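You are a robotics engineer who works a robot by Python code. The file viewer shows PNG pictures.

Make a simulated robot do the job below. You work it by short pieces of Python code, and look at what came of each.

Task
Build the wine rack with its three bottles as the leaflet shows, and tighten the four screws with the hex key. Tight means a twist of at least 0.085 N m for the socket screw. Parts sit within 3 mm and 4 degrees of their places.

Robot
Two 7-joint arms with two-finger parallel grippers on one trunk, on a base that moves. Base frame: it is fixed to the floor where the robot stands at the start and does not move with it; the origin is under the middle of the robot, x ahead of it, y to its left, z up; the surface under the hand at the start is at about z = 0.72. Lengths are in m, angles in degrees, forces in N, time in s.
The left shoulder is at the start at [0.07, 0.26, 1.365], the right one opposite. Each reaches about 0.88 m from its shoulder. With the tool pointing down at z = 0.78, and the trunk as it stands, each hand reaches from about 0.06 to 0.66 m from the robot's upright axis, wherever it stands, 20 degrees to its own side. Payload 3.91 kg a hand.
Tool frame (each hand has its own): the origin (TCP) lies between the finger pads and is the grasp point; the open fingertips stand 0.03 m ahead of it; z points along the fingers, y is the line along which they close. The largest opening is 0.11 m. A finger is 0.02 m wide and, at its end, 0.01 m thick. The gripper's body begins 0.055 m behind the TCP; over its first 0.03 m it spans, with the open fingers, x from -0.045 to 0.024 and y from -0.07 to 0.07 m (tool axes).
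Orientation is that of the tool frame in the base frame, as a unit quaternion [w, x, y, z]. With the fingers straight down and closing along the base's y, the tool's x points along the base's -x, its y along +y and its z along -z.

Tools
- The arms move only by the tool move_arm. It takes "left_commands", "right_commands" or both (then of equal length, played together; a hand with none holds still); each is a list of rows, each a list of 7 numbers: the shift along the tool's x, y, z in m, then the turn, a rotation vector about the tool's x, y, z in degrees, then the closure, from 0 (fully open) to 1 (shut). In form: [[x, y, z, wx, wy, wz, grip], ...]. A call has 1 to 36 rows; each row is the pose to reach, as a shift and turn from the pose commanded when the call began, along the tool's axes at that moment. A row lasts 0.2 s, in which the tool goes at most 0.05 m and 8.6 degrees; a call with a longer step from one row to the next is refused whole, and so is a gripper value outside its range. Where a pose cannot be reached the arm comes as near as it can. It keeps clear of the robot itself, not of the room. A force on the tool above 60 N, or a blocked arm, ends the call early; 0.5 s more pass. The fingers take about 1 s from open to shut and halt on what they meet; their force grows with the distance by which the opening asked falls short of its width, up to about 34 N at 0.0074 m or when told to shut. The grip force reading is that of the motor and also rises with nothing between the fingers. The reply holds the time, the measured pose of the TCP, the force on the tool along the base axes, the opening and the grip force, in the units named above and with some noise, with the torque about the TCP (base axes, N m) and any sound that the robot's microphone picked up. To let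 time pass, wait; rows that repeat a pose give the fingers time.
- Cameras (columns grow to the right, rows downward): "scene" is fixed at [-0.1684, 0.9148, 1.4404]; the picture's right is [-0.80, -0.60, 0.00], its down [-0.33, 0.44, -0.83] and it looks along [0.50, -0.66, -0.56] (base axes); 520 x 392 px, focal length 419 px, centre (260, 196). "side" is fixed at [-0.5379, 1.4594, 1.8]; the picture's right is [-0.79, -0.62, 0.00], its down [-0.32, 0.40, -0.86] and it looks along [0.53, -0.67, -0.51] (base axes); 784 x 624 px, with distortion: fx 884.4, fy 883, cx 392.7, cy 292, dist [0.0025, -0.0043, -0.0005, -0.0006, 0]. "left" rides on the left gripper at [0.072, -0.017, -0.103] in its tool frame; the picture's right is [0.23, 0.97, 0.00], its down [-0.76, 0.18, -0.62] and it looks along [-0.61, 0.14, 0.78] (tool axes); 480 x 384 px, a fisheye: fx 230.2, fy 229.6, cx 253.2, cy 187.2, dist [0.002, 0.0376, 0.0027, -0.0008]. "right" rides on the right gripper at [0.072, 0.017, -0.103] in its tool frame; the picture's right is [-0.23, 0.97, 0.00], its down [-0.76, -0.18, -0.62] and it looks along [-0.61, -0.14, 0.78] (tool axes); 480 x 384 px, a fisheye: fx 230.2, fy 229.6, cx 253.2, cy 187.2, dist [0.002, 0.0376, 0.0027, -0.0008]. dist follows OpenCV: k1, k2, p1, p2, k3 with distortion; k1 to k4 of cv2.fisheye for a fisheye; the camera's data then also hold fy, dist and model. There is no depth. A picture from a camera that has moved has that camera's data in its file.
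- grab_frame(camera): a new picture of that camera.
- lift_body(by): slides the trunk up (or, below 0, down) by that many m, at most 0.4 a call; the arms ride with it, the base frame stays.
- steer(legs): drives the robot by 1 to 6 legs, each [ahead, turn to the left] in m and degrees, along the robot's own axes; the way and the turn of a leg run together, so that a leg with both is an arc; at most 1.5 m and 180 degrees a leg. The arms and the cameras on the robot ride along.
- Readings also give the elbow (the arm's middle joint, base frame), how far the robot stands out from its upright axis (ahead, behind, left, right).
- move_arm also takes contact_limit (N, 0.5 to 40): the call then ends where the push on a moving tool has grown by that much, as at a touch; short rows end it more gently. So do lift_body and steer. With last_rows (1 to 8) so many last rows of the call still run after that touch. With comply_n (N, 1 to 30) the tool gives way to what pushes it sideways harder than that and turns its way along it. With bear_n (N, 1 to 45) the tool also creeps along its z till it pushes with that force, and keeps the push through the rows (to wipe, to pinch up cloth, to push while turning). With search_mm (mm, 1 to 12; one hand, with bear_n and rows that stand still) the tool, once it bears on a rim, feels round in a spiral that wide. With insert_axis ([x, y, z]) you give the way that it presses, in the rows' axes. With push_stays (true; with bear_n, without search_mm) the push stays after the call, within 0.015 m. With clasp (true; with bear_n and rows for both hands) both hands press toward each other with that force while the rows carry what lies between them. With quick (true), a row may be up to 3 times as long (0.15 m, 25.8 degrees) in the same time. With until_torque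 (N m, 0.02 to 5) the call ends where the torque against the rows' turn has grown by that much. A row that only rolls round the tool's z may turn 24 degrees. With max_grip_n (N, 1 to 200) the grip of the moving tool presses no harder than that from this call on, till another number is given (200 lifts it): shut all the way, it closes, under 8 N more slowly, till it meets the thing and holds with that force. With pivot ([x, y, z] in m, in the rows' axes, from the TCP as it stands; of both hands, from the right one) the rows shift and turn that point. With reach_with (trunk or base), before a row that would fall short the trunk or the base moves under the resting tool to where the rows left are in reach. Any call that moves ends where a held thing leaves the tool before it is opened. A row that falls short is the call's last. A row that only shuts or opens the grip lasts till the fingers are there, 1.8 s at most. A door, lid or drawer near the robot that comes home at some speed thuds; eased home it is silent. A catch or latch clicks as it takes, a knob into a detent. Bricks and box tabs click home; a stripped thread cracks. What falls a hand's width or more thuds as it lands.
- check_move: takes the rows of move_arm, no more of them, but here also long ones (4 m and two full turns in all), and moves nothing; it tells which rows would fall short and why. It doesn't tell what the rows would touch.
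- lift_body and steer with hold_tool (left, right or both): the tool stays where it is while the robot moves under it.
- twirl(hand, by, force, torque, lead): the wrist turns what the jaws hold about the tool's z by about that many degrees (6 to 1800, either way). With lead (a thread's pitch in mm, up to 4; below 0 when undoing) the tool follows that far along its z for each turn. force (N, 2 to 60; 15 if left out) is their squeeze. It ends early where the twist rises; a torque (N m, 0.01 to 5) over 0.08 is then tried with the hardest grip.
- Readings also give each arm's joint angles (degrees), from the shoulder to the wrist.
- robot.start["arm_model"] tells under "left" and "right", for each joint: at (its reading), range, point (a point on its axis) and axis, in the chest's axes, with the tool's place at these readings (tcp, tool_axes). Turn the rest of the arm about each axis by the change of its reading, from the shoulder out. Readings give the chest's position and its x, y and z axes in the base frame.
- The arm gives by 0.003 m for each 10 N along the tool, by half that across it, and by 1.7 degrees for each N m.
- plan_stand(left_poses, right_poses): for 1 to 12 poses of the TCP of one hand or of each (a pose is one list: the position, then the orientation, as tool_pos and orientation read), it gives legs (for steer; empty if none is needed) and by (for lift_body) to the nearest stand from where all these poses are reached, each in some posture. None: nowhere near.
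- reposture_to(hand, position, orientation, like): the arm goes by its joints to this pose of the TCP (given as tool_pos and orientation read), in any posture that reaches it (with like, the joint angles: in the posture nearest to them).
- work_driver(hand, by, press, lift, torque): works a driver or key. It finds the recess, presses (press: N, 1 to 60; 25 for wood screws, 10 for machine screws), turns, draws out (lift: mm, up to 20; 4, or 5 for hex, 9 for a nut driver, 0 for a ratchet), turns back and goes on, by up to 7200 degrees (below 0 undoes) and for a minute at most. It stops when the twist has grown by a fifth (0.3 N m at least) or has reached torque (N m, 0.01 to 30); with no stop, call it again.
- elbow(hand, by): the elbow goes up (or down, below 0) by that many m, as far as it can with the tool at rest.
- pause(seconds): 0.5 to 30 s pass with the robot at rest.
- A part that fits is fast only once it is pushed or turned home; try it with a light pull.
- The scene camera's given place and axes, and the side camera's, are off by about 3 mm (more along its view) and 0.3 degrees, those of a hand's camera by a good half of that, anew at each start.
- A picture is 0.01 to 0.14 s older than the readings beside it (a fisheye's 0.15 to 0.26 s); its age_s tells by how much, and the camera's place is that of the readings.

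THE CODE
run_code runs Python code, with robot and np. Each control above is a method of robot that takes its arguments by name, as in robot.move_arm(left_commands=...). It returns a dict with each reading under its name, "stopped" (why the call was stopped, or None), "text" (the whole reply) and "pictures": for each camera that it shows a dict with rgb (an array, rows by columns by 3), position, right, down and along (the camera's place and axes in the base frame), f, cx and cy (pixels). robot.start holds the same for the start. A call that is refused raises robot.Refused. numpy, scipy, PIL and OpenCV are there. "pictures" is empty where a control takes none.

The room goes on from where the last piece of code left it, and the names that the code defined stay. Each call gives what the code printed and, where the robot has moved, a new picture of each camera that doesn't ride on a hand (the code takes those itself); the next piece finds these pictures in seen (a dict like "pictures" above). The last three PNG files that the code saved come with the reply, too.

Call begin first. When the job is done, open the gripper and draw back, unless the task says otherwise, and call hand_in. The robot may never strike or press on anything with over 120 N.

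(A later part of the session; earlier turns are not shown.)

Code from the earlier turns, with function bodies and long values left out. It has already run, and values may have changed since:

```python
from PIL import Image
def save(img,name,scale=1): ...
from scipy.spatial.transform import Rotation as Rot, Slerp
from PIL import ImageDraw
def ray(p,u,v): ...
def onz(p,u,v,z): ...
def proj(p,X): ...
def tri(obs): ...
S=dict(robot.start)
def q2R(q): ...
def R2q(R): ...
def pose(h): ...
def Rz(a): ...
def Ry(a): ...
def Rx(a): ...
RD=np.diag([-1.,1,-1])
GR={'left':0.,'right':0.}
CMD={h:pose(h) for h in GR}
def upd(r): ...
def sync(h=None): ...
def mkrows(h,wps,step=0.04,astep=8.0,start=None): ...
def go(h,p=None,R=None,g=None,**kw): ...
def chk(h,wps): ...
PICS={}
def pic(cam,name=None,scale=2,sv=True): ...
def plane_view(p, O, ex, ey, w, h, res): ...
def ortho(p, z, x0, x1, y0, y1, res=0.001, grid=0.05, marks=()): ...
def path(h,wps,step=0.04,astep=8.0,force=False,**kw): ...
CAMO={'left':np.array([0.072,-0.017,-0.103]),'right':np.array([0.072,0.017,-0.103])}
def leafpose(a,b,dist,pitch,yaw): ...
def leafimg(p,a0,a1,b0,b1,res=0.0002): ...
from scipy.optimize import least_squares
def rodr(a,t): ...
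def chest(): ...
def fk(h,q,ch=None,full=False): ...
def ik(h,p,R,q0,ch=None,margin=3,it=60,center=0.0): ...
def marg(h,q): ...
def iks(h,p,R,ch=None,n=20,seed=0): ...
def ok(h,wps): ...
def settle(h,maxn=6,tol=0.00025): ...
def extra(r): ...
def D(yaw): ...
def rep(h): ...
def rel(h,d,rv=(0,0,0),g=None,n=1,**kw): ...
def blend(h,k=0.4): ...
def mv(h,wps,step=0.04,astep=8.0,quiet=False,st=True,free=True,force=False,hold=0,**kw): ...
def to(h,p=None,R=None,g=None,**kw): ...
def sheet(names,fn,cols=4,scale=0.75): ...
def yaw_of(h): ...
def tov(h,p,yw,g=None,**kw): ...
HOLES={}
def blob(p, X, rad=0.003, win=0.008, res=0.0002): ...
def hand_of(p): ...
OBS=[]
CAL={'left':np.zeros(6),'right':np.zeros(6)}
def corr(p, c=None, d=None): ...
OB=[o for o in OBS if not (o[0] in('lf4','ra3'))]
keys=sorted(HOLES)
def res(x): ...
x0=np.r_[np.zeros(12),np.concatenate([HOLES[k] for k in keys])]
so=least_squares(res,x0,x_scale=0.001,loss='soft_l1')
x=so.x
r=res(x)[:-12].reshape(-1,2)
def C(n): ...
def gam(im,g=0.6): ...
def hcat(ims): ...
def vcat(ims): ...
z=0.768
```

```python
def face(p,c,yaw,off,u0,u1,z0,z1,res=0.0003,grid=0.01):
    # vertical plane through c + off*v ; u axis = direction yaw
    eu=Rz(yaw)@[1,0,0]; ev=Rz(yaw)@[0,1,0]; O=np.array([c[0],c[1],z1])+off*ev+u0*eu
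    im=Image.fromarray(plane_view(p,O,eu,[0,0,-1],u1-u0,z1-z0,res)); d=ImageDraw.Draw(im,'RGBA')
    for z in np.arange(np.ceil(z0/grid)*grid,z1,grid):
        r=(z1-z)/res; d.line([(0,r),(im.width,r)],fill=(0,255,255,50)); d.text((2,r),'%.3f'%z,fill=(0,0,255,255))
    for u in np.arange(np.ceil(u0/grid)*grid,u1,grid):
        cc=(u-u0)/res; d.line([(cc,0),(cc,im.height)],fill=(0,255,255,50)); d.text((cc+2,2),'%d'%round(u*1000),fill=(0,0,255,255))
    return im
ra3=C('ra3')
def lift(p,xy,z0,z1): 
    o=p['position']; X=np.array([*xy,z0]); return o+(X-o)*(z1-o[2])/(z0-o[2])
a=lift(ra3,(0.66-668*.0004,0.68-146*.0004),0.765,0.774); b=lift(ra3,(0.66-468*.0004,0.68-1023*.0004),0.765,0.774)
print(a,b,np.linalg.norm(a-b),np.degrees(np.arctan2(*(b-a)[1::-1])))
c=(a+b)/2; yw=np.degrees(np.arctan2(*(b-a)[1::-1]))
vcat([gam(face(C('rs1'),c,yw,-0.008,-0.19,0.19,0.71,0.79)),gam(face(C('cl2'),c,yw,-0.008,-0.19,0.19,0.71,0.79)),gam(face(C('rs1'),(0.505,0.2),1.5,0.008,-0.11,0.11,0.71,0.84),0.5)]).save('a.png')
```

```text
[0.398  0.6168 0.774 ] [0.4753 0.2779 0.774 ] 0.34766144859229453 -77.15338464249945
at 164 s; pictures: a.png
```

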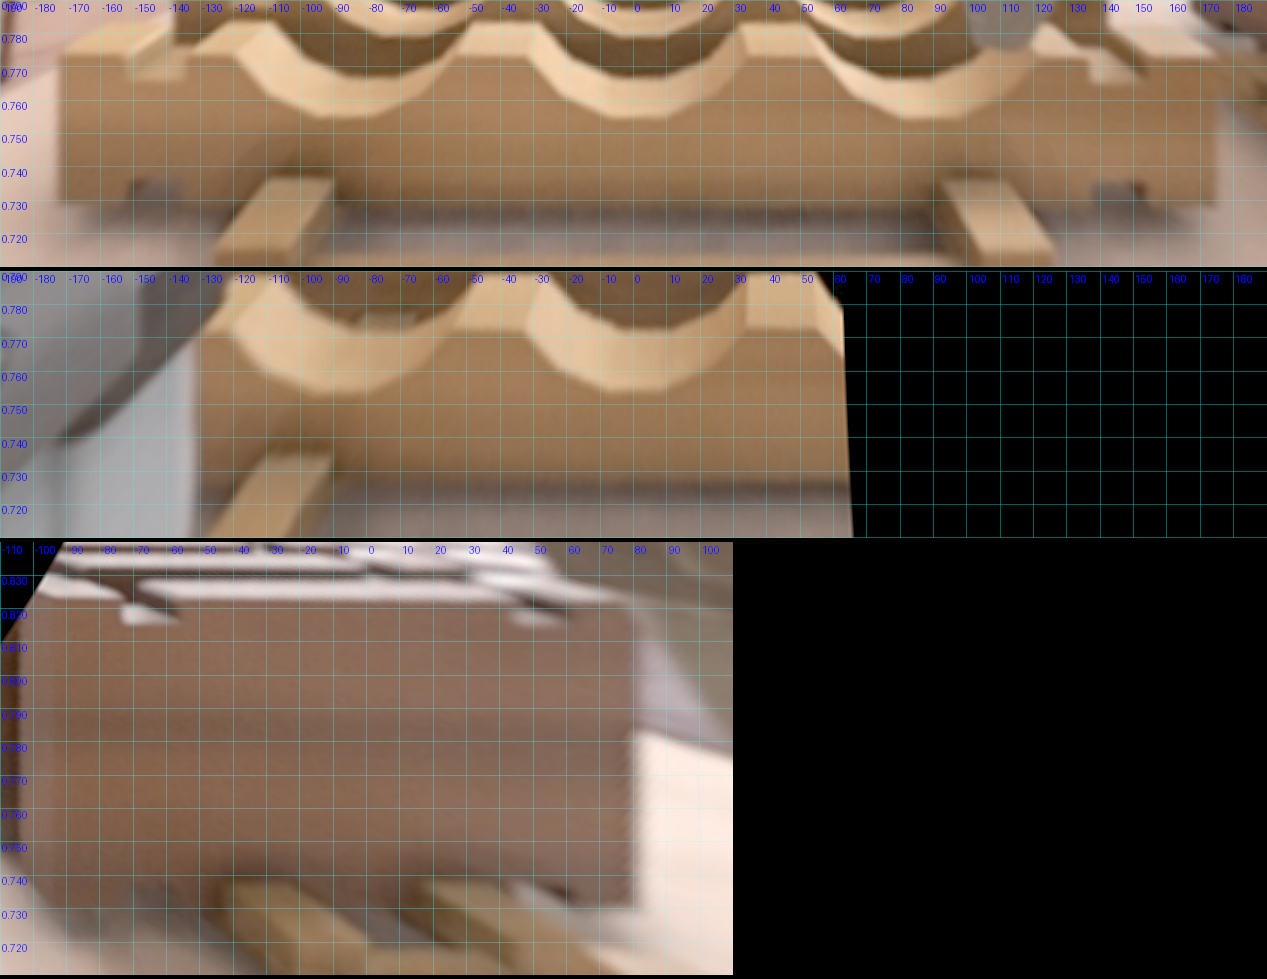

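```python
from scipy.ndimage import map_coordinates, gaussian_filter
def notch(c,top,sg,w=0.0085,d=0.008,ch=0.0012):
    return [(c-w-ch,top),(c-w,top-sg*ch*1.5),(c-w+1e-6,top-sg*d),(c+w-1e-6,top-sg*d),(c+w,top-sg*ch*1.5),(c+w+ch,top)]
def shape(kind):
    # profile with the top face at w=0 ; returns top, bottom, half thickness
    if kind=='rail':
        L,H=0.174,0.046; t=[(-L,0)]+notch(-0.145,0,1)
        for c in(-0.0875,0,0.0875): t+=[(c-.033,0),(c-.024,-.012),(c-.009,-.019),(c+.009,-.019),(c+.024,-.012),(c+.033,0)]
        t+=notch(0.145,0,1)+[(L,0)]; b=[(-L,-H)]+notch(-0.145,-H,-1)+notch(0.145,-H,-1)+[(L,-H)]; return t,b,0.008
    if kind in('panel','tpanel','strip'):
        L=0.09; H=dict(panel=HP,tpanel=0.0805,strip=0.03)[kind]
        t=[(-L,0)]+(notch(-.06,0,1)+notch(.06,0,1) if kind!='tpanel' else [])+[(L,0)]
        b=[(-L,-H)]+(notch(-.06,-H,-1)+notch(.06,-H,-1) if kind!='strip' else [])+[(L,-H)]; return t,b,0.008
    L,W,H=kind; return [(-L/2,0),(L/2,0)],[(-L/2,-H),(L/2,-H)],W/2
HP=0.090
def PR(x): return Rot.from_euler('xyz',[x[4],x[5],x[3]],degrees=True).as_matrix()
def part(kind,x,y,z,yaw,roll=0,pitch=0): return dict(kind=kind,x=np.array([x,y,z,yaw,roll,pitch],float))
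_sc={}
def samples(kind,sp=0.004,lower=True):
    key=(kind,sp,lower,HP)
    if key in _sc: return _sc[key]
    t,b,hw=shape(kind); E=[]
    for prof in ([t,b] if lower else [t]):
        for (u0,w0),(u1,w1) in zip(prof[:-1],prof[1:]):
            if np.hypot(u1-u0,w1-w0)>0.005:
                for s in(-1,1): E.append(([u0,s*hw,w0],[u1,s*hw,w1]))
        for i,(u,w) in enumerate(prof):
            if i in(0,len(prof)-1): E.append(([u,-hw,w],[u,hw,w]))
    if kind=='rail':
        for c in(-0.0875,0,0.0875):
            for s in(-1,1): E.append(([c+s*.033,-hw,0],[c+s*.033,hw,0]))
    for i in(0,-1):
        for s in(-1,1): E.append(([t[i][0],s*hw,t[i][1]],[b[i][0],s*hw,b[i][1]]))
    P=[];T=[]
    for a,b_ in E:
        a=np.array(a);b_=np.array(b_); l=np.linalg.norm(b_-a); d=(b_-a)/l; cross=abs(d[1])>0.9
        n=max(1,int((l-0.004)/(sp/3 if cross and l<0.02 else sp)))
        for s in (np.linspace(0.003,l-0.003,n) if n>1 else [l/2]): P.append(a+d*s); T.append(d)
    _sc[key]=(np.array(P),np.array(T)); return _sc[key]
def blocked(o,X,kind,p,R,eps=0.0004):
    t,b,hw=shape(kind); t=np.array(t); b=np.array(b)
    ol=R.T@(o-p); Xl=(X-p)@R; d=Xl-ol
    lo=np.array([t[0,0],-hw,b[:,1].min()])+eps; hi=np.array([t[-1,0],hw,0])-eps
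    with np.errstate(all='ignore'): s0=(lo-ol)/d; s1=(hi-ol)/d
    a=np.maximum(np.minimum(s0,s1).max(1),0); e=np.minimum(np.maximum(s0,s1).min(1),1); hit=a<e; out=np.zeros(len(X),bool)
    if hit.any():
        s=a[hit,None]+(e-a)[hit,None]*np.linspace(0.02,0.98,12); Q=ol+d[hit,None,:]*s[...,None]
        out[hit]=((Q[...,2]<np.interp(Q[...,0],t[:,0],t[:,1])-eps)&(Q[...,2]>np.interp(Q[...,0],b[:,0],b[:,1])+eps)).any(1)
    return out
def grip_boxes(tool,gap):
    p,R=tool; Rb=R@np.diag([1,-1,-1.]); out=[]
    for s in(-1,1):
        out.append(((0.026,0.016,0.05),p+R@[0,s*(gap/2+0.006),-0.016],Rb)); out.append(((0.03,0.026,0.06),p+R@[0,s*(gap/2+0.011),-0.065],Rb))
    out.append(((0.076,0.15,0.05),p+R@[-0.0105,0,-0.102],Rb)); return out
def visible(p,X,occ):
    o=p['position']; v=np.ones(len(X),bool)
    for q in occ: v&=~blocked(o,X,q['kind'],q['x'][:3],PR(q['x']))
    if 'tool' in p:
        for k,c,R in grip_boxes(p['tool'],p.get('gap',0.11)): v&=~blocked(o,X,k,c,R)
    for tl,gp in p.get('others',[]):
        for k,c,R in grip_boxes(tl,gp): v&=~blocked(o,X,k,c,R)
    uv=proj(p,X); H,W=p['rgb'].shape[:2]
    v&=(uv[:,0]>5)&(uv[:,0]<W-5)&(uv[:,1]>4)&(uv[:,1]<H-5)&((X-o)@p['along']>0)
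    if p.get('model')=='fisheye': v&=np.hypot(uv[:,0]-p['cx'],uv[:,1]-p['cy'])<250
    return v
def imgf(p):
    if '_f' not in p: p['_f']=[gaussian_filter(np.sqrt(p['rgb'][...,c].astype(float)+4),0.5) for c in range(3)]
    return p['_f']
def match(p,pt,occ,rng,lower=True,maxd=0.5,thr=0.12):
    P,T=samples(pt['kind'],lower=lower); R=PR(pt['x']); X=P@R.T+pt['x'][:3]; v=visible(p,X,occ)&(np.linalg.norm(X-p['position'],axis=1)<maxd)
    if v.sum()==0: return None
    P=P[v]; X=X[v]; uv=proj(p,X); t=proj(p,X+0.001*T[v]@R.T)-uv; tl=np.linalg.norm(t,axis=1,keepdims=True); t/=np.maximum(tl,1e-9); n=np.stack([-t[:,1],t[:,0]],1)
    s=np.arange(-rng-1,rng+1.01,0.25); prof=0
    for k in(-1,0,1):
        Q=uv[:,None]+s[None,:,None]*n[:,None]+k*t[:,None]-0.5
        prof=prof+np.stack([map_coordinates(f,[Q[...,1],Q[...,0]],order=1,mode='nearest') for f in imgf(p)],-1)/3
    g=np.linalg.norm(prof[:,4:]-prof[:,:-4],axis=2); g=gaussian_filter(g,(0,1.2)); s=s[2:-2]
    pk=np.zeros_like(g); pk[:,1:-1]=g[:,1:-1]*((g[:,1:-1]>=g[:,2:])&(g[:,1:-1]>g[:,:-2]))
    j=np.argmax(np.sqrt(pk)*np.exp(-0.5*(s/(rng*0.7))**2),1); i=np.arange(len(j)); j=np.clip(j,1,len(s)-2)
    a,b,c=g[i,j-1],g[i,j],g[i,j+1]; off=s[j]+0.25*np.clip(0.5*(a-c)/np.minimum(a-2*b+c,-1e-9),-1,1)
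    ok=(pk[i,j]>thr)&(tl[:,0]>0.25*230*0.001/np.linalg.norm(X-p['position'],axis=1))
    return P[ok],(uv+off[:,None]*n)[ok],n[ok],np.minimum(b[ok]/0.6,1)
def fit(parts,pics,occ=None,free=(0,1,2,3),rngs=(5,3,2,1.5),lower=True,maxd=0.5,quiet=False,rigid=False):
    # fits each part by itself, or all as one body (rigid)
    occ=parts if occ is None else occ; free=list(free); sc=np.array([.001,.001,.001,.3,.5,.5])
    for grp in ([parts] if rigid else [[q] for q in parts]):
        tot=np.zeros(6)
        for rng in rngs:
            M=[(p,q,m) for p in pics for q in grp for m in [match(p,q,occ,rng,lower,maxd)] if m is not None and len(m[0])]
            if not M: print('no edges'); break
            c0=np.mean([q['x'][:3] for q in grp],0)
            def newx(q,d):
                x=q['x']+d; x[:3]=c0+Rz(d[3])@(q['x'][:3]-c0)+d[:3]; return x
            def f(z):
                d=np.zeros(6); d[free]=z*sc[free]; r=[]
                for p,q,(P,uv,n,w) in M:
                    x=newx(q,d); r.append(((proj(p,P@PR(x).T+x[:3])-uv)*n).sum(1)*w)
                return np.concatenate(r+[z*0.1])
            so=least_squares(f,np.zeros(len(free)),loss='cauchy',f_scale=max(0.4,rng/4)); d=np.zeros(6); d[free]=so.x*sc[free]; tot+=d
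            for q in grp: q['x']=newx(q,d)
        if not quiet and M: print(grp[0]['kind'],grp[0]['x'].round(4),'n',len(so.fun),'med %.2f'%np.median(np.abs(so.fun)),'moved',(tot*[1e3,1e3,1e3,1,1,1]).round(2))
def overlay(p,parts,occ=None,scale=3,crop=None,g=0.7,marks=()):
    occ=parts if occ is None else occ; H,W=p['rgb'].shape[:2]; crop=crop or (0,0,W,240 if p.get('model')=='fisheye' else H)
    im=gam(Image.fromarray(p['rgb']).crop(crop).resize((int((crop[2]-crop[0])*scale),int((crop[3]-crop[1])*scale)),Image.BICUBIC),g); d=ImageDraw.Draw(im)
    for q in parts:
        P,_=samples(q['kind'],0.003); X=P@PR(q['x']).T+q['x'][:3]
        for u,v in (proj(p,X[visible(p,X,occ)])-crop[:2])*scale: d.rectangle([u-.6,v-.6,u+.4,v+.4],fill=(0,255,0))
    for X in marks:
        u,v=(proj(p,X)-crop[:2])*scale; d.line([(u-6,v),(u+6,v)],fill=(255,0,0)); d.line([(u,v-6),(u,v+6)],fill=(255,0,0))
    return im
STR=[part('strip',0.2435,0.0425,0.771,-0.75),part('strip',0.2405,-0.2478,0.771,-0.75)]
BASE=part((0.204,0.362,0.02),0.242,-0.1026,0.741,-0.75)
bp=[C(n) for n in ['cr8','cr9','cr10','cr11','cl4','cl5','cl6','cl9','b1','cr1']]
fit(STR,bp,STR+[BASE],lower=False); fit([BASE],bp,STR+[BASE],lower=False)
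RAILS=[part('rail',*(np.array([0.4366,0.4474])+i*0.04*np.array([0.975,0.222])),0.774,-77.15) for i in range(6)]
rp=[C(n) for n in ['ra1','ra2','ra3','rs1','pl','cl1','cl2']]
fit(RAILS,rp,lower=False)
PAN=[part('tpanel' if i<2 else 'panel',0.508-0.001*i,-0.0023+0.04*i,0.8085 if i<2 else 0.818,1.4) for i in range(6)]
pp=[C(n) for n in ['cr0','cr1','cr2','cr3','cl8','cl9','cl10','pl']]
fit(PAN,pp,lower=False)
vcat([overlay(C('cl10'),PAN,scale=2.5),overlay(C('cr9'),STR+[BASE],scale=2.5)]).save('a.png')
```

```text
strip [ 0.2432  0.0401  0.7679 -0.7322  0.      0.    ] n 618 med 0.32 moved [-0.31 -2.35 -3.14  0.02  0.    0.  ]
strip [ 0.2382 -0.249   0.7692 -1.4605  0.      0.    ] n 449 med 0.52 moved [-2.31 -1.19 -1.8  -0.71  0.    0.  ]
(0.204, 0.362, 0.02) [ 0.2426 -0.1003  0.7478 -1.1985  0.      0.    ] n 1041 med 0.34 moved [ 0.61  2.29  6.8  -0.45  0.    0.  ]
rail [  0.4368   0.4473   0.7737 -77.226    0.       0.    ] n 951 med 0.39 moved [ 0.24 -0.09 -0.33 -0.08  0.    0.  ]
rail [  0.4757   0.4563   0.7738 -77.1965   0.       0.    ] n 993 med 0.36 moved [ 0.07  0.03 -0.16 -0.05  0.    0.  ]
rail [  0.5145   0.4649   0.7739 -77.1391   0.       0.    ] n 1083 med 0.34 moved [-0.09 -0.22 -0.11  0.01  0.    0.  ]
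rail [  0.5535   0.4736   0.7736 -77.1252   0.       0.    ] n 1013 med 0.30 moved [-0.07 -0.39 -0.35  0.02  0.    0.  ]
rail [  0.5927   0.4824   0.7735 -77.2232   0.       0.    ] n 849 med 0.31 moved [ 0.06 -0.49 -0.54 -0.07  0.    0.  ]
rail [  0.6316   0.4909   0.7732 -77.2891   0.       0.    ] n 590 med 0.33 moved [-0.02 -0.89 -0.77 -0.14  0.    0.  ]
tpanel [ 0.5085 -0.002   0.8084  1.4003  0.      0.    ] n 934 med 0.32 moved [ 0.53  0.32 -0.05  0.    0.    0.  ]
tpanel [0.5076 0.0378 0.8087 1.4907 0.     0.    ] n 919 med 0.37 moved [0.59 0.09 0.24 0.09 0.   0.  ]
panel [0.5068 0.0776 0.825  1.5374 0.     0.    ] n 807 med 0.45 moved [ 0.83 -0.1   7.04  0.14  0.    0.  ]
panel [0.5048 0.1179 0.8236 1.5368 0.     0.    ] n 735 med 0.46 moved [-0.15  0.2   5.64  0.14  0.    0.  ]
panel [0.5042 0.1568 0.8247 1.5363 0.     0.    ] n 620 med 0.51 moved [ 0.21 -0.91  6.66  0.14  0.    0.  ]
panel [0.5029 0.197  0.8237 1.3672 0.     0.    ] n 464 med 0.26 moved [-0.13 -0.66  5.74 -0.03  0.    0.  ]
at 164 s; pictures: a.png
```

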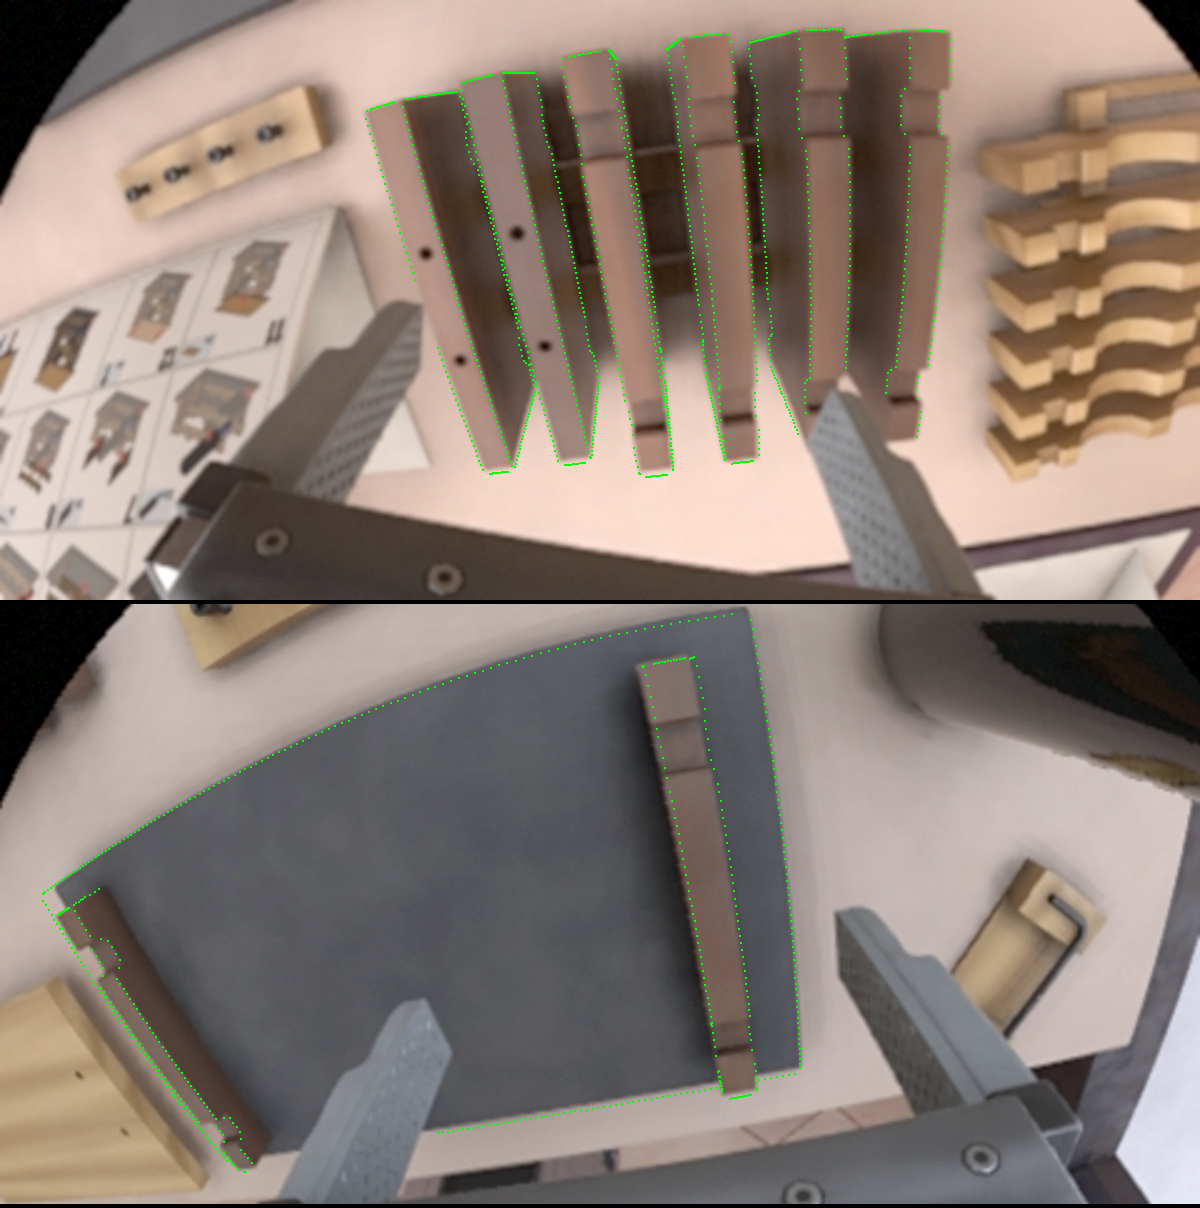

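```python
_shape=shape
DIM=dict(PL=0.089,HP=0.096,HT=0.080,HS=0.03,NS=0.06)
def shape(kind):
    if kind in('panel','tpanel','strip'):
        L=DIM['PL']; H=dict(panel=DIM['HP'],tpanel=DIM['HT'],strip=DIM['HS'])[kind]; n=DIM['NS']
        t=[(-L,0)]+(notch(-n,0,1)+notch(n,0,1) if kind!='tpanel' else [])+[(L,0)]
        b=[(-L,-H)]+(notch(-n,-H,-1)+notch(n,-H,-1) if kind!='strip' else [])+[(L,-H)]; return t,b,0.008
    return _shape(kind)
_sc.clear()
def jfit(parts,pics,occ,rngs=(4,3,2,1.5),lower=False,maxd=0.4):
    # joint: part poses, stretch in length and width, and a small error for each view
    n=len(parts); z=np.zeros(6*n+6*len(pics)); x0=[q['x'].copy() for q in parts]
    def cam(i,z):
        d=z[6*n+6*i:6*n+6*i+6]*[.001,.001,.001,.002,.002,.002]; p=dict(pics[i]); R=Rot.from_rotvec(d[3:]).as_matrix(); p['position']=p['position']+d[:3]
        for k in('right','down','along'): p[k]=R@p[k]
        return p
    def px(j,z): return x0[j]+np.r_[z[6*j:6*j+4]*[.001,.001,.001,.3],0,0]
    for p in pics: imgf(p)
    for rng in rngs:
        for j,q in enumerate(parts): q['x']=px(j,z)
        M=[(i,j,m) for i in range(len(pics)) for j,q in enumerate(parts) for m in [match(cam(i,z),q,occ,rng+1,lower,maxd)] if m is not None and len(m[0])]
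        def f(z):
            r=[]; cs=[cam(i,z) for i in range(len(pics))]
            for i,j,(P,uv,nn,w) in M:
                x=px(j,z); t,b,hw=shape(parts[j]['kind']); Q=P+np.c_[P[:,0]/t[-1][0]*z[6*j+4]*.001,P[:,1]/hw*z[6*j+5]*.001,0*P[:,0]]
                r.append(((proj(cs[i],Q@PR(x).T+x[:3])-uv)*nn).sum(1)*w*0.4)
            return np.concatenate(r+[z[:6*n]*0.02,z[6*n:]*0.5])
        so=least_squares(f,z,loss='soft_l1',f_scale=0.3); z=so.x
    for j,q in enumerate(parts): q['x']=px(j,z); print(q['kind'],q['x'][:4].round(4),'half len, half width +mm',z[6*j+4:6*j+6].round(2))
    print('med',np.median(np.abs(so.fun))/0.4); print(z[6*n:].reshape(-1,6).round(1).tolist())
STR=[part('strip',0.2425,0.0415,0.770,-0.75),part('strip',0.2395,-0.2478,0.770,-0.75)]
BASE=part((0.204,0.356,0.022),0.241,-0.103,0.742,-0.75)
jfit(STR+[BASE],bp,STR+[BASE])
jfit(PAN[:4],pp,PAN)
vcat([overlay(C('cr11'),STR+[BASE],scale=2.2),overlay(C('cr10'),STR+[BASE],scale=2.2)]).save('a.png')
```

```text
strip [ 0.2435  0.0407  0.7682 -0.9536] half len, half width +mm [0.41 0.18]
strip [ 0.2389 -0.2484  0.7694 -0.9456] half len, half width +mm [0.4 0.1]
(0.204, 0.356, 0.022) [ 0.2414 -0.1041  0.7419 -0.8925] half len, half width +mm [2.2  1.17]
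med 0.11775202363231922
[[0.1, -0.2, -0.6, 1.2, -0.0, 0.3], [-0.7, -1.1, 0.6, 1.1, 0.2, -0.7], [-0.1, 0.9, -0.8, -0.1, 0.7, 1.7], [0.2, -2.1, -0.9, 0.9, -0.4, 0.7], [-0.5, 0.2, 0.1, 0.2, 0.9, -0.1], [2.0, -0.1, 0.3, -0.1, -0.4, 0.2], [0.9, 0.4, -0.1, 0.2, -0.5, -0.1], [-0.3, 0.9, 0.1, 0.2, 0.1, -0.9], [0.6, -0.0, 0.8, -0.3, -0.3, 0.2], [-1.4, -0.2, 0.1, -0.3, 0.3, -0.2]]
tpanel [ 0.5079 -0.0018  0.8085  1.4247] half len, half width +mm [-0.04  0.03]
tpanel [0.5068 0.0379 0.809  1.4438] half len, half width +mm [-0.09  0.13]
panel [0.5058 0.0776 0.825  1.4296] half len, half width +mm [-0.08  0.19]
panel [0.5048 0.1174 0.825  1.4977] half len, half width +mm [-0.14  0.1 ]
med 0.20726892315727374
[[-0.0, -0.1, -1.9, -0.2, 0.1, -0.1], [-0.4, -0.2, -1.1, 0.1, 0.7, -0.8], [-0.2, -0.3, 0.5, 0.1, -0.1, 0.9], [-0.0, -0.0, 1.0, -0.0, -0.3, 0.4], [-0.3, 0.8, -1.5, -0.3, 0.3, 0.7], [0.1, 0.9, 0.3, 0.6, -0.2, -0.6], [0.4, -0.4, 0.7, 0.9, -0.9, -0.2], [0.5, -0.1, 0.0, -0.1, -0.3, 0.0]]
at 164 s; pictures: a.png
```

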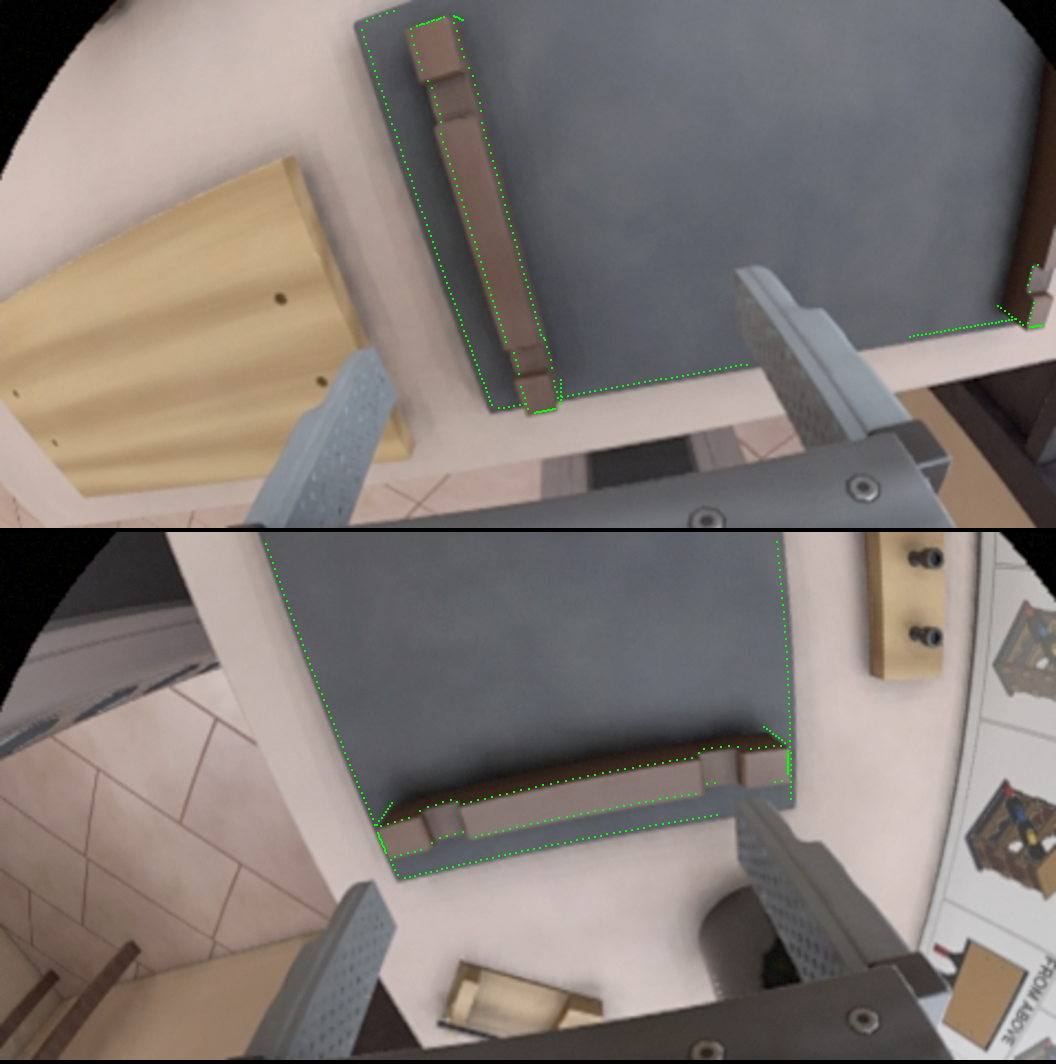

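```python
BASE=part((0.208,0.358,0.022),0.2413,-0.1039,0.742,-0.92)
RC=np.array([0.2413,-0.1039]); RYAW=-0.92
def rk(u,v,z): return np.r_[RC+(Rz(RYAW)@[u,v,0])[:2],z]
STR=[part('strip',*rk(0,s*0.145,0.769),RYAW) for s in(1,-1)]
def toolview(p,x=0.01,res=0.0002):
    t,R=p['tool']; im=Image.fromarray(plane_view(p,t+R@[x,-0.09,-0.06],R[:,1],R[:,2],0.18,0.10,res)); d=ImageDraw.Draw(im,'RGBA')
    for z in np.arange(-0.05,0.04,0.01): r=(z+0.06)/res; d.line([(0,r),(im.width,r)],fill=(0,255,255,70)); d.text((2,r),'%d'%round(z*1000),fill=(0,0,255))
    for y in np.arange(-0.08,0.09,0.01): c=(y+0.09)/res; d.line([(c,0),(c,im.height)],fill=(0,255,255,70)); d.text((c,2),'%d'%round(y*1000),fill=(0,0,255))
    return im
vcat([gam(toolview(C('cl0'))),gam(toolview(C('cr3')))]).save('a.png')
def P7(p,R): return [float(x) for x in p]+R2q(R)
for nm,ps in [('rails1',[P7(rk(u,0,z),D(-91)) for u in(-.06,.06) for z in(0.785,0.9)]),('rails all',[P7(rk(u,0,z),D(-91)) for u in(-.06,.06) for z in(0.785,1.08)]),('panels',[P7(rk(0,v,z),D(180)) for v in(-.145,.145) for z in(0.86,1.15)])]:
    r=robot.plan_stand(left_poses=ps); print(nm,r['text'])
```

```text
rails1 legs: [[0.0, -90.0], [0.075, 0.0], [0.0, 90.0]]
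by: 0.0
rails all legs: [[0.0, 45.0], [-0.1061, 0.0], [0.0, -45.0]]
by: -0.1
panels legs: [[0.0, 56.3], [-0.2704, 0.0], [0.0, -56.3]]
by: 0.0
at 164 s; pictures: scene, side, a.png
```

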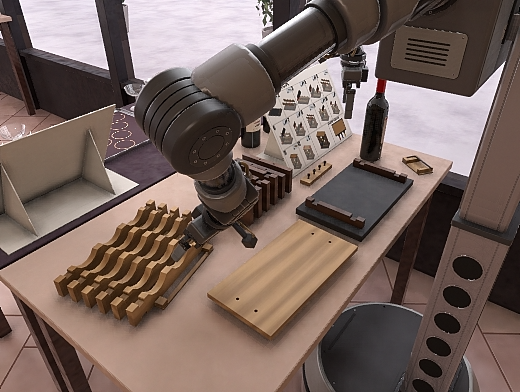

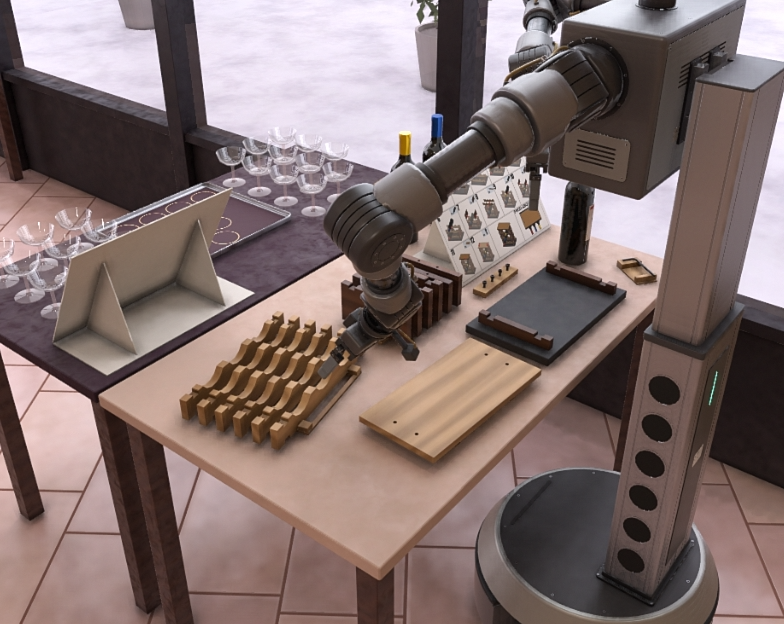

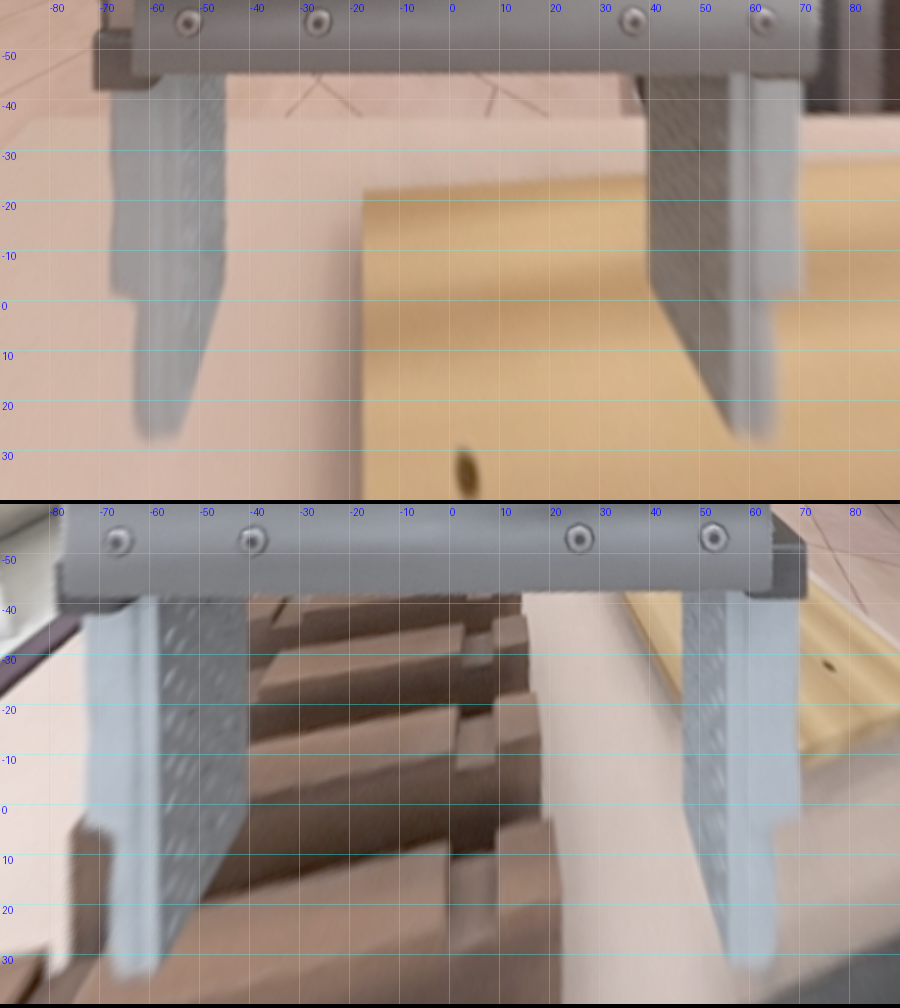

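```python
def touch(h,d,lim=3,step=0.004,quiet=False,**kw):
    p,R=CMD[h]; d=np.array(d,float)
    r=mv(h,[(p+d,R)],step=max(step,np.linalg.norm(d)/35),contact_limit=lim,st=False,quiet=True,**kw); a=pose(h)[0]; F=S[h+'_contact_force']; st=S['stopped']
    upd(robot.pause(seconds=0.8)); S['stopped']=None; sync(h)
    if not quiet: print('touch',a,F,end=' -> '); rep(h)
    return st
to('left',[0.38,0.38,0.92],D(-30),g=1,quiet=True)
tov('left',[0.37,0.27,0.775],-180,g=1); pic('left','fl',sv=False); PICS['fl']['gap']=0
r=touch('left',[0,0,-0.035])
to('left',[0.37,0.27,0.95],quiet=True)
tov('right',[0.26,-0.12,0.795],-180,g=1); pic('right','fr',sv=False); PICS['fr']['gap']=0
r=touch('right',[0,0,-0.035])
to('right',[0.28,-0.13,0.95],quiet=True)
hcat([gam(toolview(C('fl'))).crop((250,0,650,500)),gam(toolview(C('fr'))).crop((250,0,650,500))]).save('a.png')
```

```text
l [0.3712 0.2706 0.7739] rpy [  0.     0.   179.77] F [-0.4, -0.5, -0.3] T [-0.03, -0.03, -0.02] gap 0.0 gf 26.6 q [63, 33, -125, 94, -41, -26, -33] 
  ! stopped in row 9 (left hand): the force on the tool changed by as much as was asked; the commanded pose now lies on the row's line, as far along as the tool got ["stopped in row 9 (left hand): the force on the tool changed by as much as was asked; the commanded pose now lies on the row's line, as far along as the tool got"]
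touch [0.3709 0.2691 0.7498] [-0.1, -0.1, 0.0] -> l [0.3709 0.2691 0.7498] rpy [  0.     0.   179.77] F [-0.4, -0.1, 0.1] T [0.01, -0.05, -0.05] gap 0.0 gf 26.5 q [60, 31, -125, 89, -38, -25, -35] 
r [ 0.2593 -0.1204  0.7943] rpy [  -0.11   -0.11 -180.  ] F [0.3, 0.3, -0.8] T [0.0, 0.01, 0.0] gap 0.0 gf 26.2 q [59, 11, -126, 106, -56, -41, 3] 
  ! stopped in row 8 (right hand): the force on the tool changed by as much as was asked; the commanded pose now lies on the row's line, as far along as the tool got ["stopped in row 8 (right hand): the force on the tool changed by as much as was asked; the commanded pose now lies on the row's line, as far along as the tool got"]
touch [ 0.2599 -0.1202  0.7722] [-0.2, -0.3, 1.3] -> r [ 0.2592 -0.1205  0.7719] rpy [  0.    -0.23 180.  ] F [0.3, 0.1, 0.3] T [0.02, -0.02, 0.0] gap 0.0 gf 27.0 q [54, 13, -124, 102, -55, -42, -4]
at 187 s; pictures: scene, side, a.png
```

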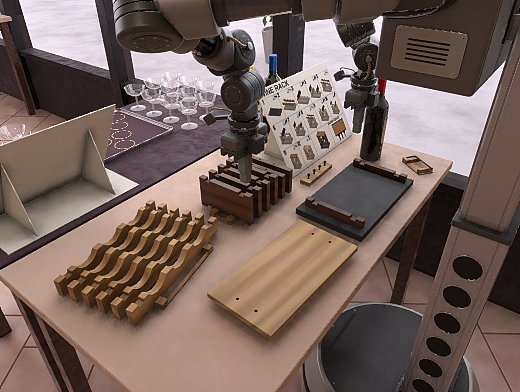

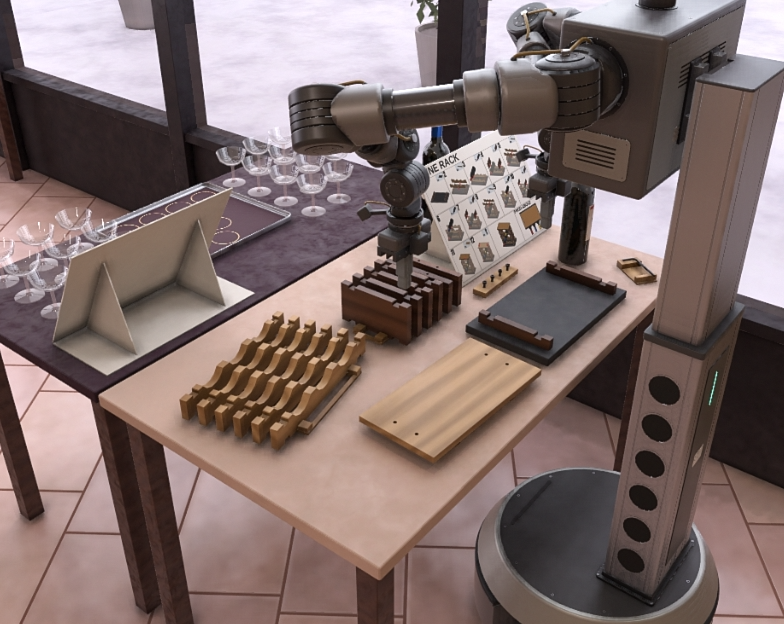

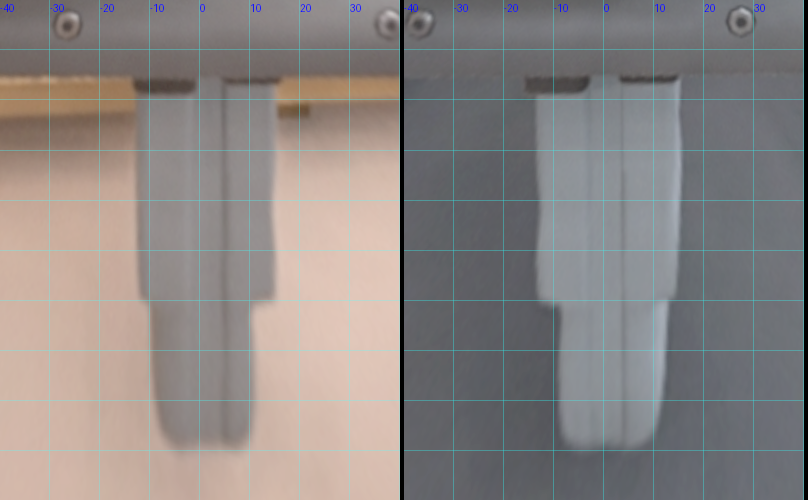

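```python
def extra(r):
    return [l[:160] for l in r['text'].split('\n') if not any(l.startswith(k) for k in ('left_','right_','chest','trunk','robot x','stands','t:','left joints allow','right joints allow','stopped in row'))]
for n,p in PICS.items():
    t,R=p['tool']; h=hand_of(p); print(n,((R.T@(p['position']-t)-CAMO[h])*1000).round(1),end=' ')
print()
to('right',[0.30,-0.10,0.93],D(-170),g=0,st=False,quiet=True)
for i in range(8):
    print(S['t'],pose('right')[0],S['chest position'],pose('left')[0]); upd(robot.pause(seconds=0.5))
MOUNT={}
for h in GR:
    ps=[p for p in PICS.values() if hand_of(p)==h]
    MOUNT[h]=(np.median([p['tool'][1].T@(p['position']-p['tool'][0]) for p in ps],0),Rot.from_matrix([p['tool'][1].T@np.c_[p['right'],p['down'],p['along']] for p in ps]).mean().as_matrix())
print(MOUNT)
def rest(tol=0.00018,n=8):
    for i in range(n):
        a=[pose(h)[0] for h in GR]; st=S['stopped']; upd(robot.pause(seconds=0.5)); S['stopped']=st
        if max(np.linalg.norm(pose(h)[0]-x) for h,x in zip(GR,a))<tol: break
def pic(cam,name=None,scale=2,sv=True,wait=True):
    if wait: rest()
    p=robot.grab_frame(camera=cam)['pictures'][cam]
    if cam in GR:
        R=Rot.from_matrix(np.c_[p['right'],p['down'],p['along']]@MOUNT[cam][1].T).as_matrix(); p['tool']=(p['position']-R@MOUNT[cam][0],R); p['hand']=cam; p['gap']=S[cam+'_finger_gap']
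    p['others']=[(pose(h),S[h+'_finger_gap']) for h in GR if h!=cam]
    if name:
        PICS[name]=p
        if sv: save(p['rgb'],name+'.png',scale)
    return corr(p)
```

```text
r1 [-0.9 -1.7  0.3] lf1 [-1.5  0.6  1.1] lf2 [ 0.5 -0.1 -1.1] lf3 [-1.4  0.7 -1.8] lf4 [ 0.2 -0.8 -0.6] b1 [-0.1 -1.2 -0.4] ra1 [ 0.6 -0.6 -1.1] ra2 [-1.9  0.6  1.5] ra3 [1.6 0.5 0.9] tb1 [0.7 1.4 0.3] cl0 [ 0.7  1.5 -0.6] cl1 [0.1 1.5 0.3] cl2 [ 3.5  0.3 -0.9] cl3 [-0.2  1.8 -1.6] cl4 [ 2.1  1.2 -1.2] cl5 [-2.1  0.4  0.5] cl6 [-0.6 -1.  -1.8] cl8 [ 2.   1.6 -0.5] cl9 [-1.2  0.7 -0.2] cl10 [ 0.  -0.4  0.5] cr0 [-1.9 -0.6 -1.8] cr1 [-0.1  0.9 -0.7] cr2 [1.9 0.5 0.6] cr3 [ 2.4 -0.2  1.1] cr8 [ 1.7  0.9 -0.3] cr9 [ 1.4  0.8 -0.3] cr10 [-0.8  1.2 -0.5] cr11 [ 1.6 -0.4  0.1] pl [ 0.9 -0.6  0.2] pr [ 1.2 -1.3 -1.7] rs1 [ 1.2 -2.5  1. ] fl [ 2.   1.5 -1. ] fr [ 1.5  1.3 -0.7] 
188.5 [ 0.3004 -0.0989  0.9305] [0.0001, 0.0001, 1.37] [0.3711 0.269  0.9509]
189.0 [ 0.3004 -0.0991  0.9304] [0.0001, -0.0001, 1.37] [0.371  0.2689 0.9509]
189.5 [ 0.3004 -0.0992  0.9305] [0.0001, -0.0002, 1.37] [0.371  0.2688 0.951 ]
190.0 [ 0.3004 -0.0993  0.9305] [-0.0, -0.0003, 1.37] [0.371  0.2687 0.951 ]
190.6 [ 0.3004 -0.0993  0.9305] [-0.0, -0.0003, 1.37] [0.371  0.2687 0.951 ]
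191.1 [ 0.3004 -0.0993  0.9305] [-0.0, -0.0003, 1.37] [0.371  0.2687 0.951 ]
191.6 [ 0.3004 -0.0993  0.9305] [-0.0, -0.0003, 1.37] [0.371  0.2687 0.951 ]
192.1 [ 0.3004 -0.0993  0.9305] [-0.0, -0.0003, 1.37] [0.371  0.2687 0.951 ]
{'left': (array([ 0.0727, -0.0164, -0.1032]), array([[ 0.227 , -0.7615, -0.6071],
       [ 0.9739,  0.1776,  0.1414],
       [ 0.0002, -0.6234,  0.7819]])), 'right': (array([ 0.0723,  0.0172, -0.1035]), array([[-0.2272, -0.7619, -0.6065],
       [ 0.9739, -0.1776, -0.1417],
       [ 0.0002, -0.6229,  0.7823]]))}
at 193 s; pictures: scene, side
```

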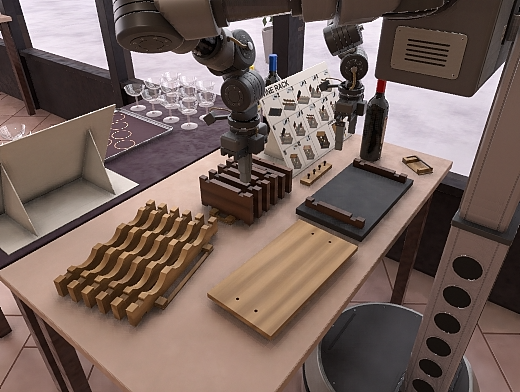

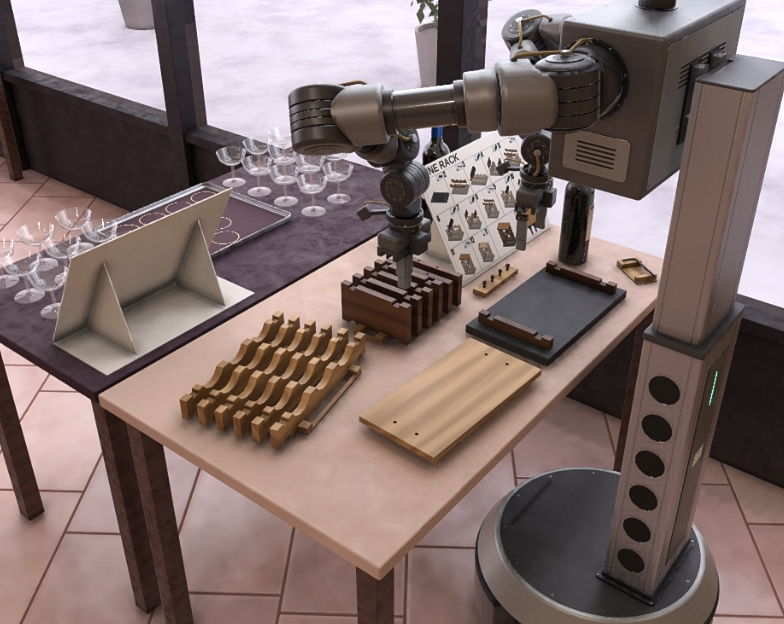

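```python
tov('left',[0.24,0.44,0.85],-180,g=0,quiet=True)
h='left'; tot=np.zeros(3); ref=None
for d in [(0,0,0),(0.5,0,0),(0.5,0,0),(0.5,0,0),(-0.5,0,0),(-0.5,0,0),(-0.5,0,0),(0,1,0),(0,-1,0),(0,0,-20),(0,0,20),(30,0,0),(-30,0,0),(0,30,0),(0,-30,0)]:
    tot+=d; to(h,CMD[h][0]+np.array(d)/1000,free=False,quiet=True); p=pic(h)
    X=np.mean([blob(p,HOLES[k])[3] for k in('t0','t1')],0)
    v=np.array([pose(h)[0],p['tool'][0],fk(h,S[h+'_joint angles'])[0],X])*1000
    if ref is None: ref=v
    v=v-ref; print(tot,'tcp',(v[0]-tot).round(1),'cam',(v[1]-tot).round(1),'fk',(v[2]-tot).round(1),'true',(v[1]-tot-v[3])[:2].round(1))
```

```text
[0. 0. 0.] tcp [0. 0. 0.] cam [0. 0. 0.] fk [0. 0. 0.] true [0. 0.]
[0.5 0.  0. ] tcp [ 2.  -0.1 -0.3] cam [ 0.1 -1.2  0.3] fk [-0.6 -0.5 -0.2] true [ 0.5 -0.4]
[1. 0. 0.] tcp [ 1.5 -0.2 -0.3] cam [-0.4 -1.2  0.3] fk [-1.1 -0.5 -0.2] true [ 0.  -0.4]
[1.5 0.  0. ] tcp [ 1.  -0.1 -0.3] cam [-0.9 -1.2  0.3] fk [-1.6 -0.5 -0.2] true [-0.5 -0.4]
[1. 0. 0.] tcp [ 1.3 -2.  -0.9] cam [-0.3 -3.4 -0. ] fk [-1.4 -2.  -0.5] true [-0.3 -1.9]
[0.5 0.  0. ] tcp [ 1.8 -2.  -0.9] cam [ 0.2 -3.4 -0. ] fk [-0.9 -2.  -0.5] true [ 0.2 -1.9]
[0. 0. 0.] tcp [ 1.4 -2.7  0.6] cam [-0.  -3.7  0.1] fk [-1.  -2.6 -0.6] true [ 0.4 -2.2]
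[0. 1. 0.] tcp [ 0.5 -2.2 -0.6] cam [ 0.  -2.3  1. ] fk [-1.2 -2.3  0. ] true [ 0.1 -2.2]
[0. 0. 0.] tcp [ 0.8 -2.2 -1.4] cam [-0.1 -2.8  0.7] fk [-0.9 -2.3  0. ] true [-0.2 -2.3]
[  0.   0. -20.] tcp [ 1.5 -2.6 -0.4] cam [-1.4 -3.4 -0.6] fk [-1.5 -1.6 -1.4] true [ 0.2 -1.8]
[0. 0. 0.] tcp [ 0.7 -1.4  0.4] cam [ 1.6 -1.9  0.1] fk [-0.3 -0.1 -0.4] true [ 0.7 -1.3]
[30.  0.  0.] tcp [ 0.4 -3.8 -2.5] cam [-0.5 -4.7 -2.3] fk [-1.6 -1.5 -2.1] true [-0.8 -3.3]
[0. 0. 0.] tcp [ 1.7 -1.6 -3.3] cam [ 1.  -1.3 -3.2] fk [-0.8 -1.6 -4.4] true [ 0.9 -1.4]
[ 0. 30.  0.] tcp [ 0.3 -1.5 -5.9] cam [ 0.1 -0.7 -4.7] fk [-1.4 -0.6 -5.8] true [ 0.5 -0.9]
[0. 0. 0.] tcp [ 2.4 -1.8 -3.6] cam [ 1.5 -3.2 -4.1] fk [-1.  -2.2 -4. ] true [ 0.7 -1.8]
at 230 s; pictures: scene, side
```

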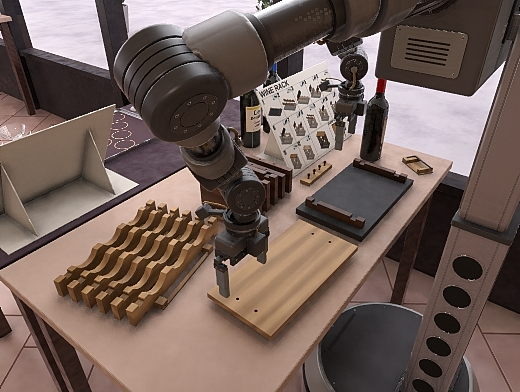

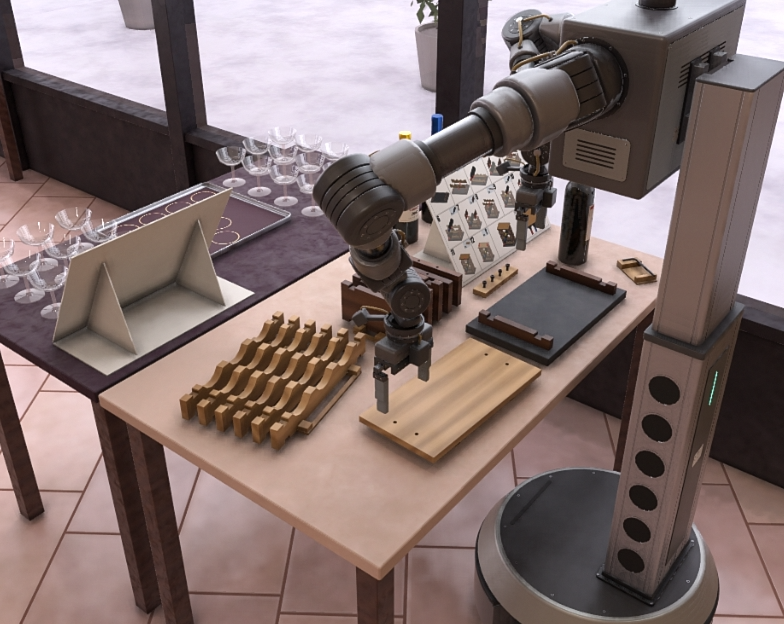

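```python
import copy
def gc(gap): return float(np.clip(1-gap/0.11,0,1))
def best(h,p=None):
    # best guess of the tool pose: TCP reading and camera place averaged
    p=p or pic(h); a,R=pose(h); return (a+p['tool'][0])/2,p['tool'][1]
def intool(p,q):
    t,R=p['tool']; Rq=R.T@PR(q['x']); return R.T@(q['x'][:3]-t),Rq
def wrap(a): return (a+90)%180-90
def tyaw(R): return np.degrees(np.arctan2(-R[1,0],-R[0,0]))
def align(h,q,occ,dz_keep=True,du=0.0,tol=0.0007,n=3,name=None,free=(0,1,3)):
    # centre the tool over part q, by the hand's own camera
    for i in range(n):
        p=pic(h,name,sv=False); k=copy.deepcopy(q); fit([k],[p],[o for o in occ if o is not q]+[k],free=free,rngs=(5,3,2),lower=False,quiet=True)
        t,R=p['tool']; c=k['x'][:3]+PR(k['x'])@[du,0,0]
        d=c-(t+R[:,2]*(c[2]-t[2])/R[2,2]); d[2]=0; da=wrap(k['x'][3]-tyaw(R))
        print(' align: part',k['x'][:4].round(4),'off mm',(d[:2]*1000).round(1),'deg',round(da,2))
        if np.linalg.norm(d)<tol and abs(da)<0.3 or i==n-1: break
        to(h,CMD[h][0]+d,Rz(da)@CMD[h][1],free=False,quiet=True)
    return p,k
q=RAILS[0]
tov('left',[*q['x'][:2],0.90],q['x'][3],g=gc(0.030),quiet=True)
to('left',[*q['x'][:2],0.815])
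p,k=align('left',q,RAILS,tol=0.001)
overlay(p,[k],RAILS[1:]+[k],scale=2).save('a.png')
```

```text
l [0.4367 0.4491 0.8179] rpy [ -0.23   0.11 -77.09] F [-0.3, 0.5, 0.4] T [-0.01, 0.02, 0.0] gap 0.0296 gf 0.1 q [62, 52, -108, 81, -48, -11, 41] 
 align: part [  0.4376   0.4443   0.7737 -77.0774] off mm [ 0.1 -0.8] deg 0.08
at 237 s; pictures: scene, side, a.png
```

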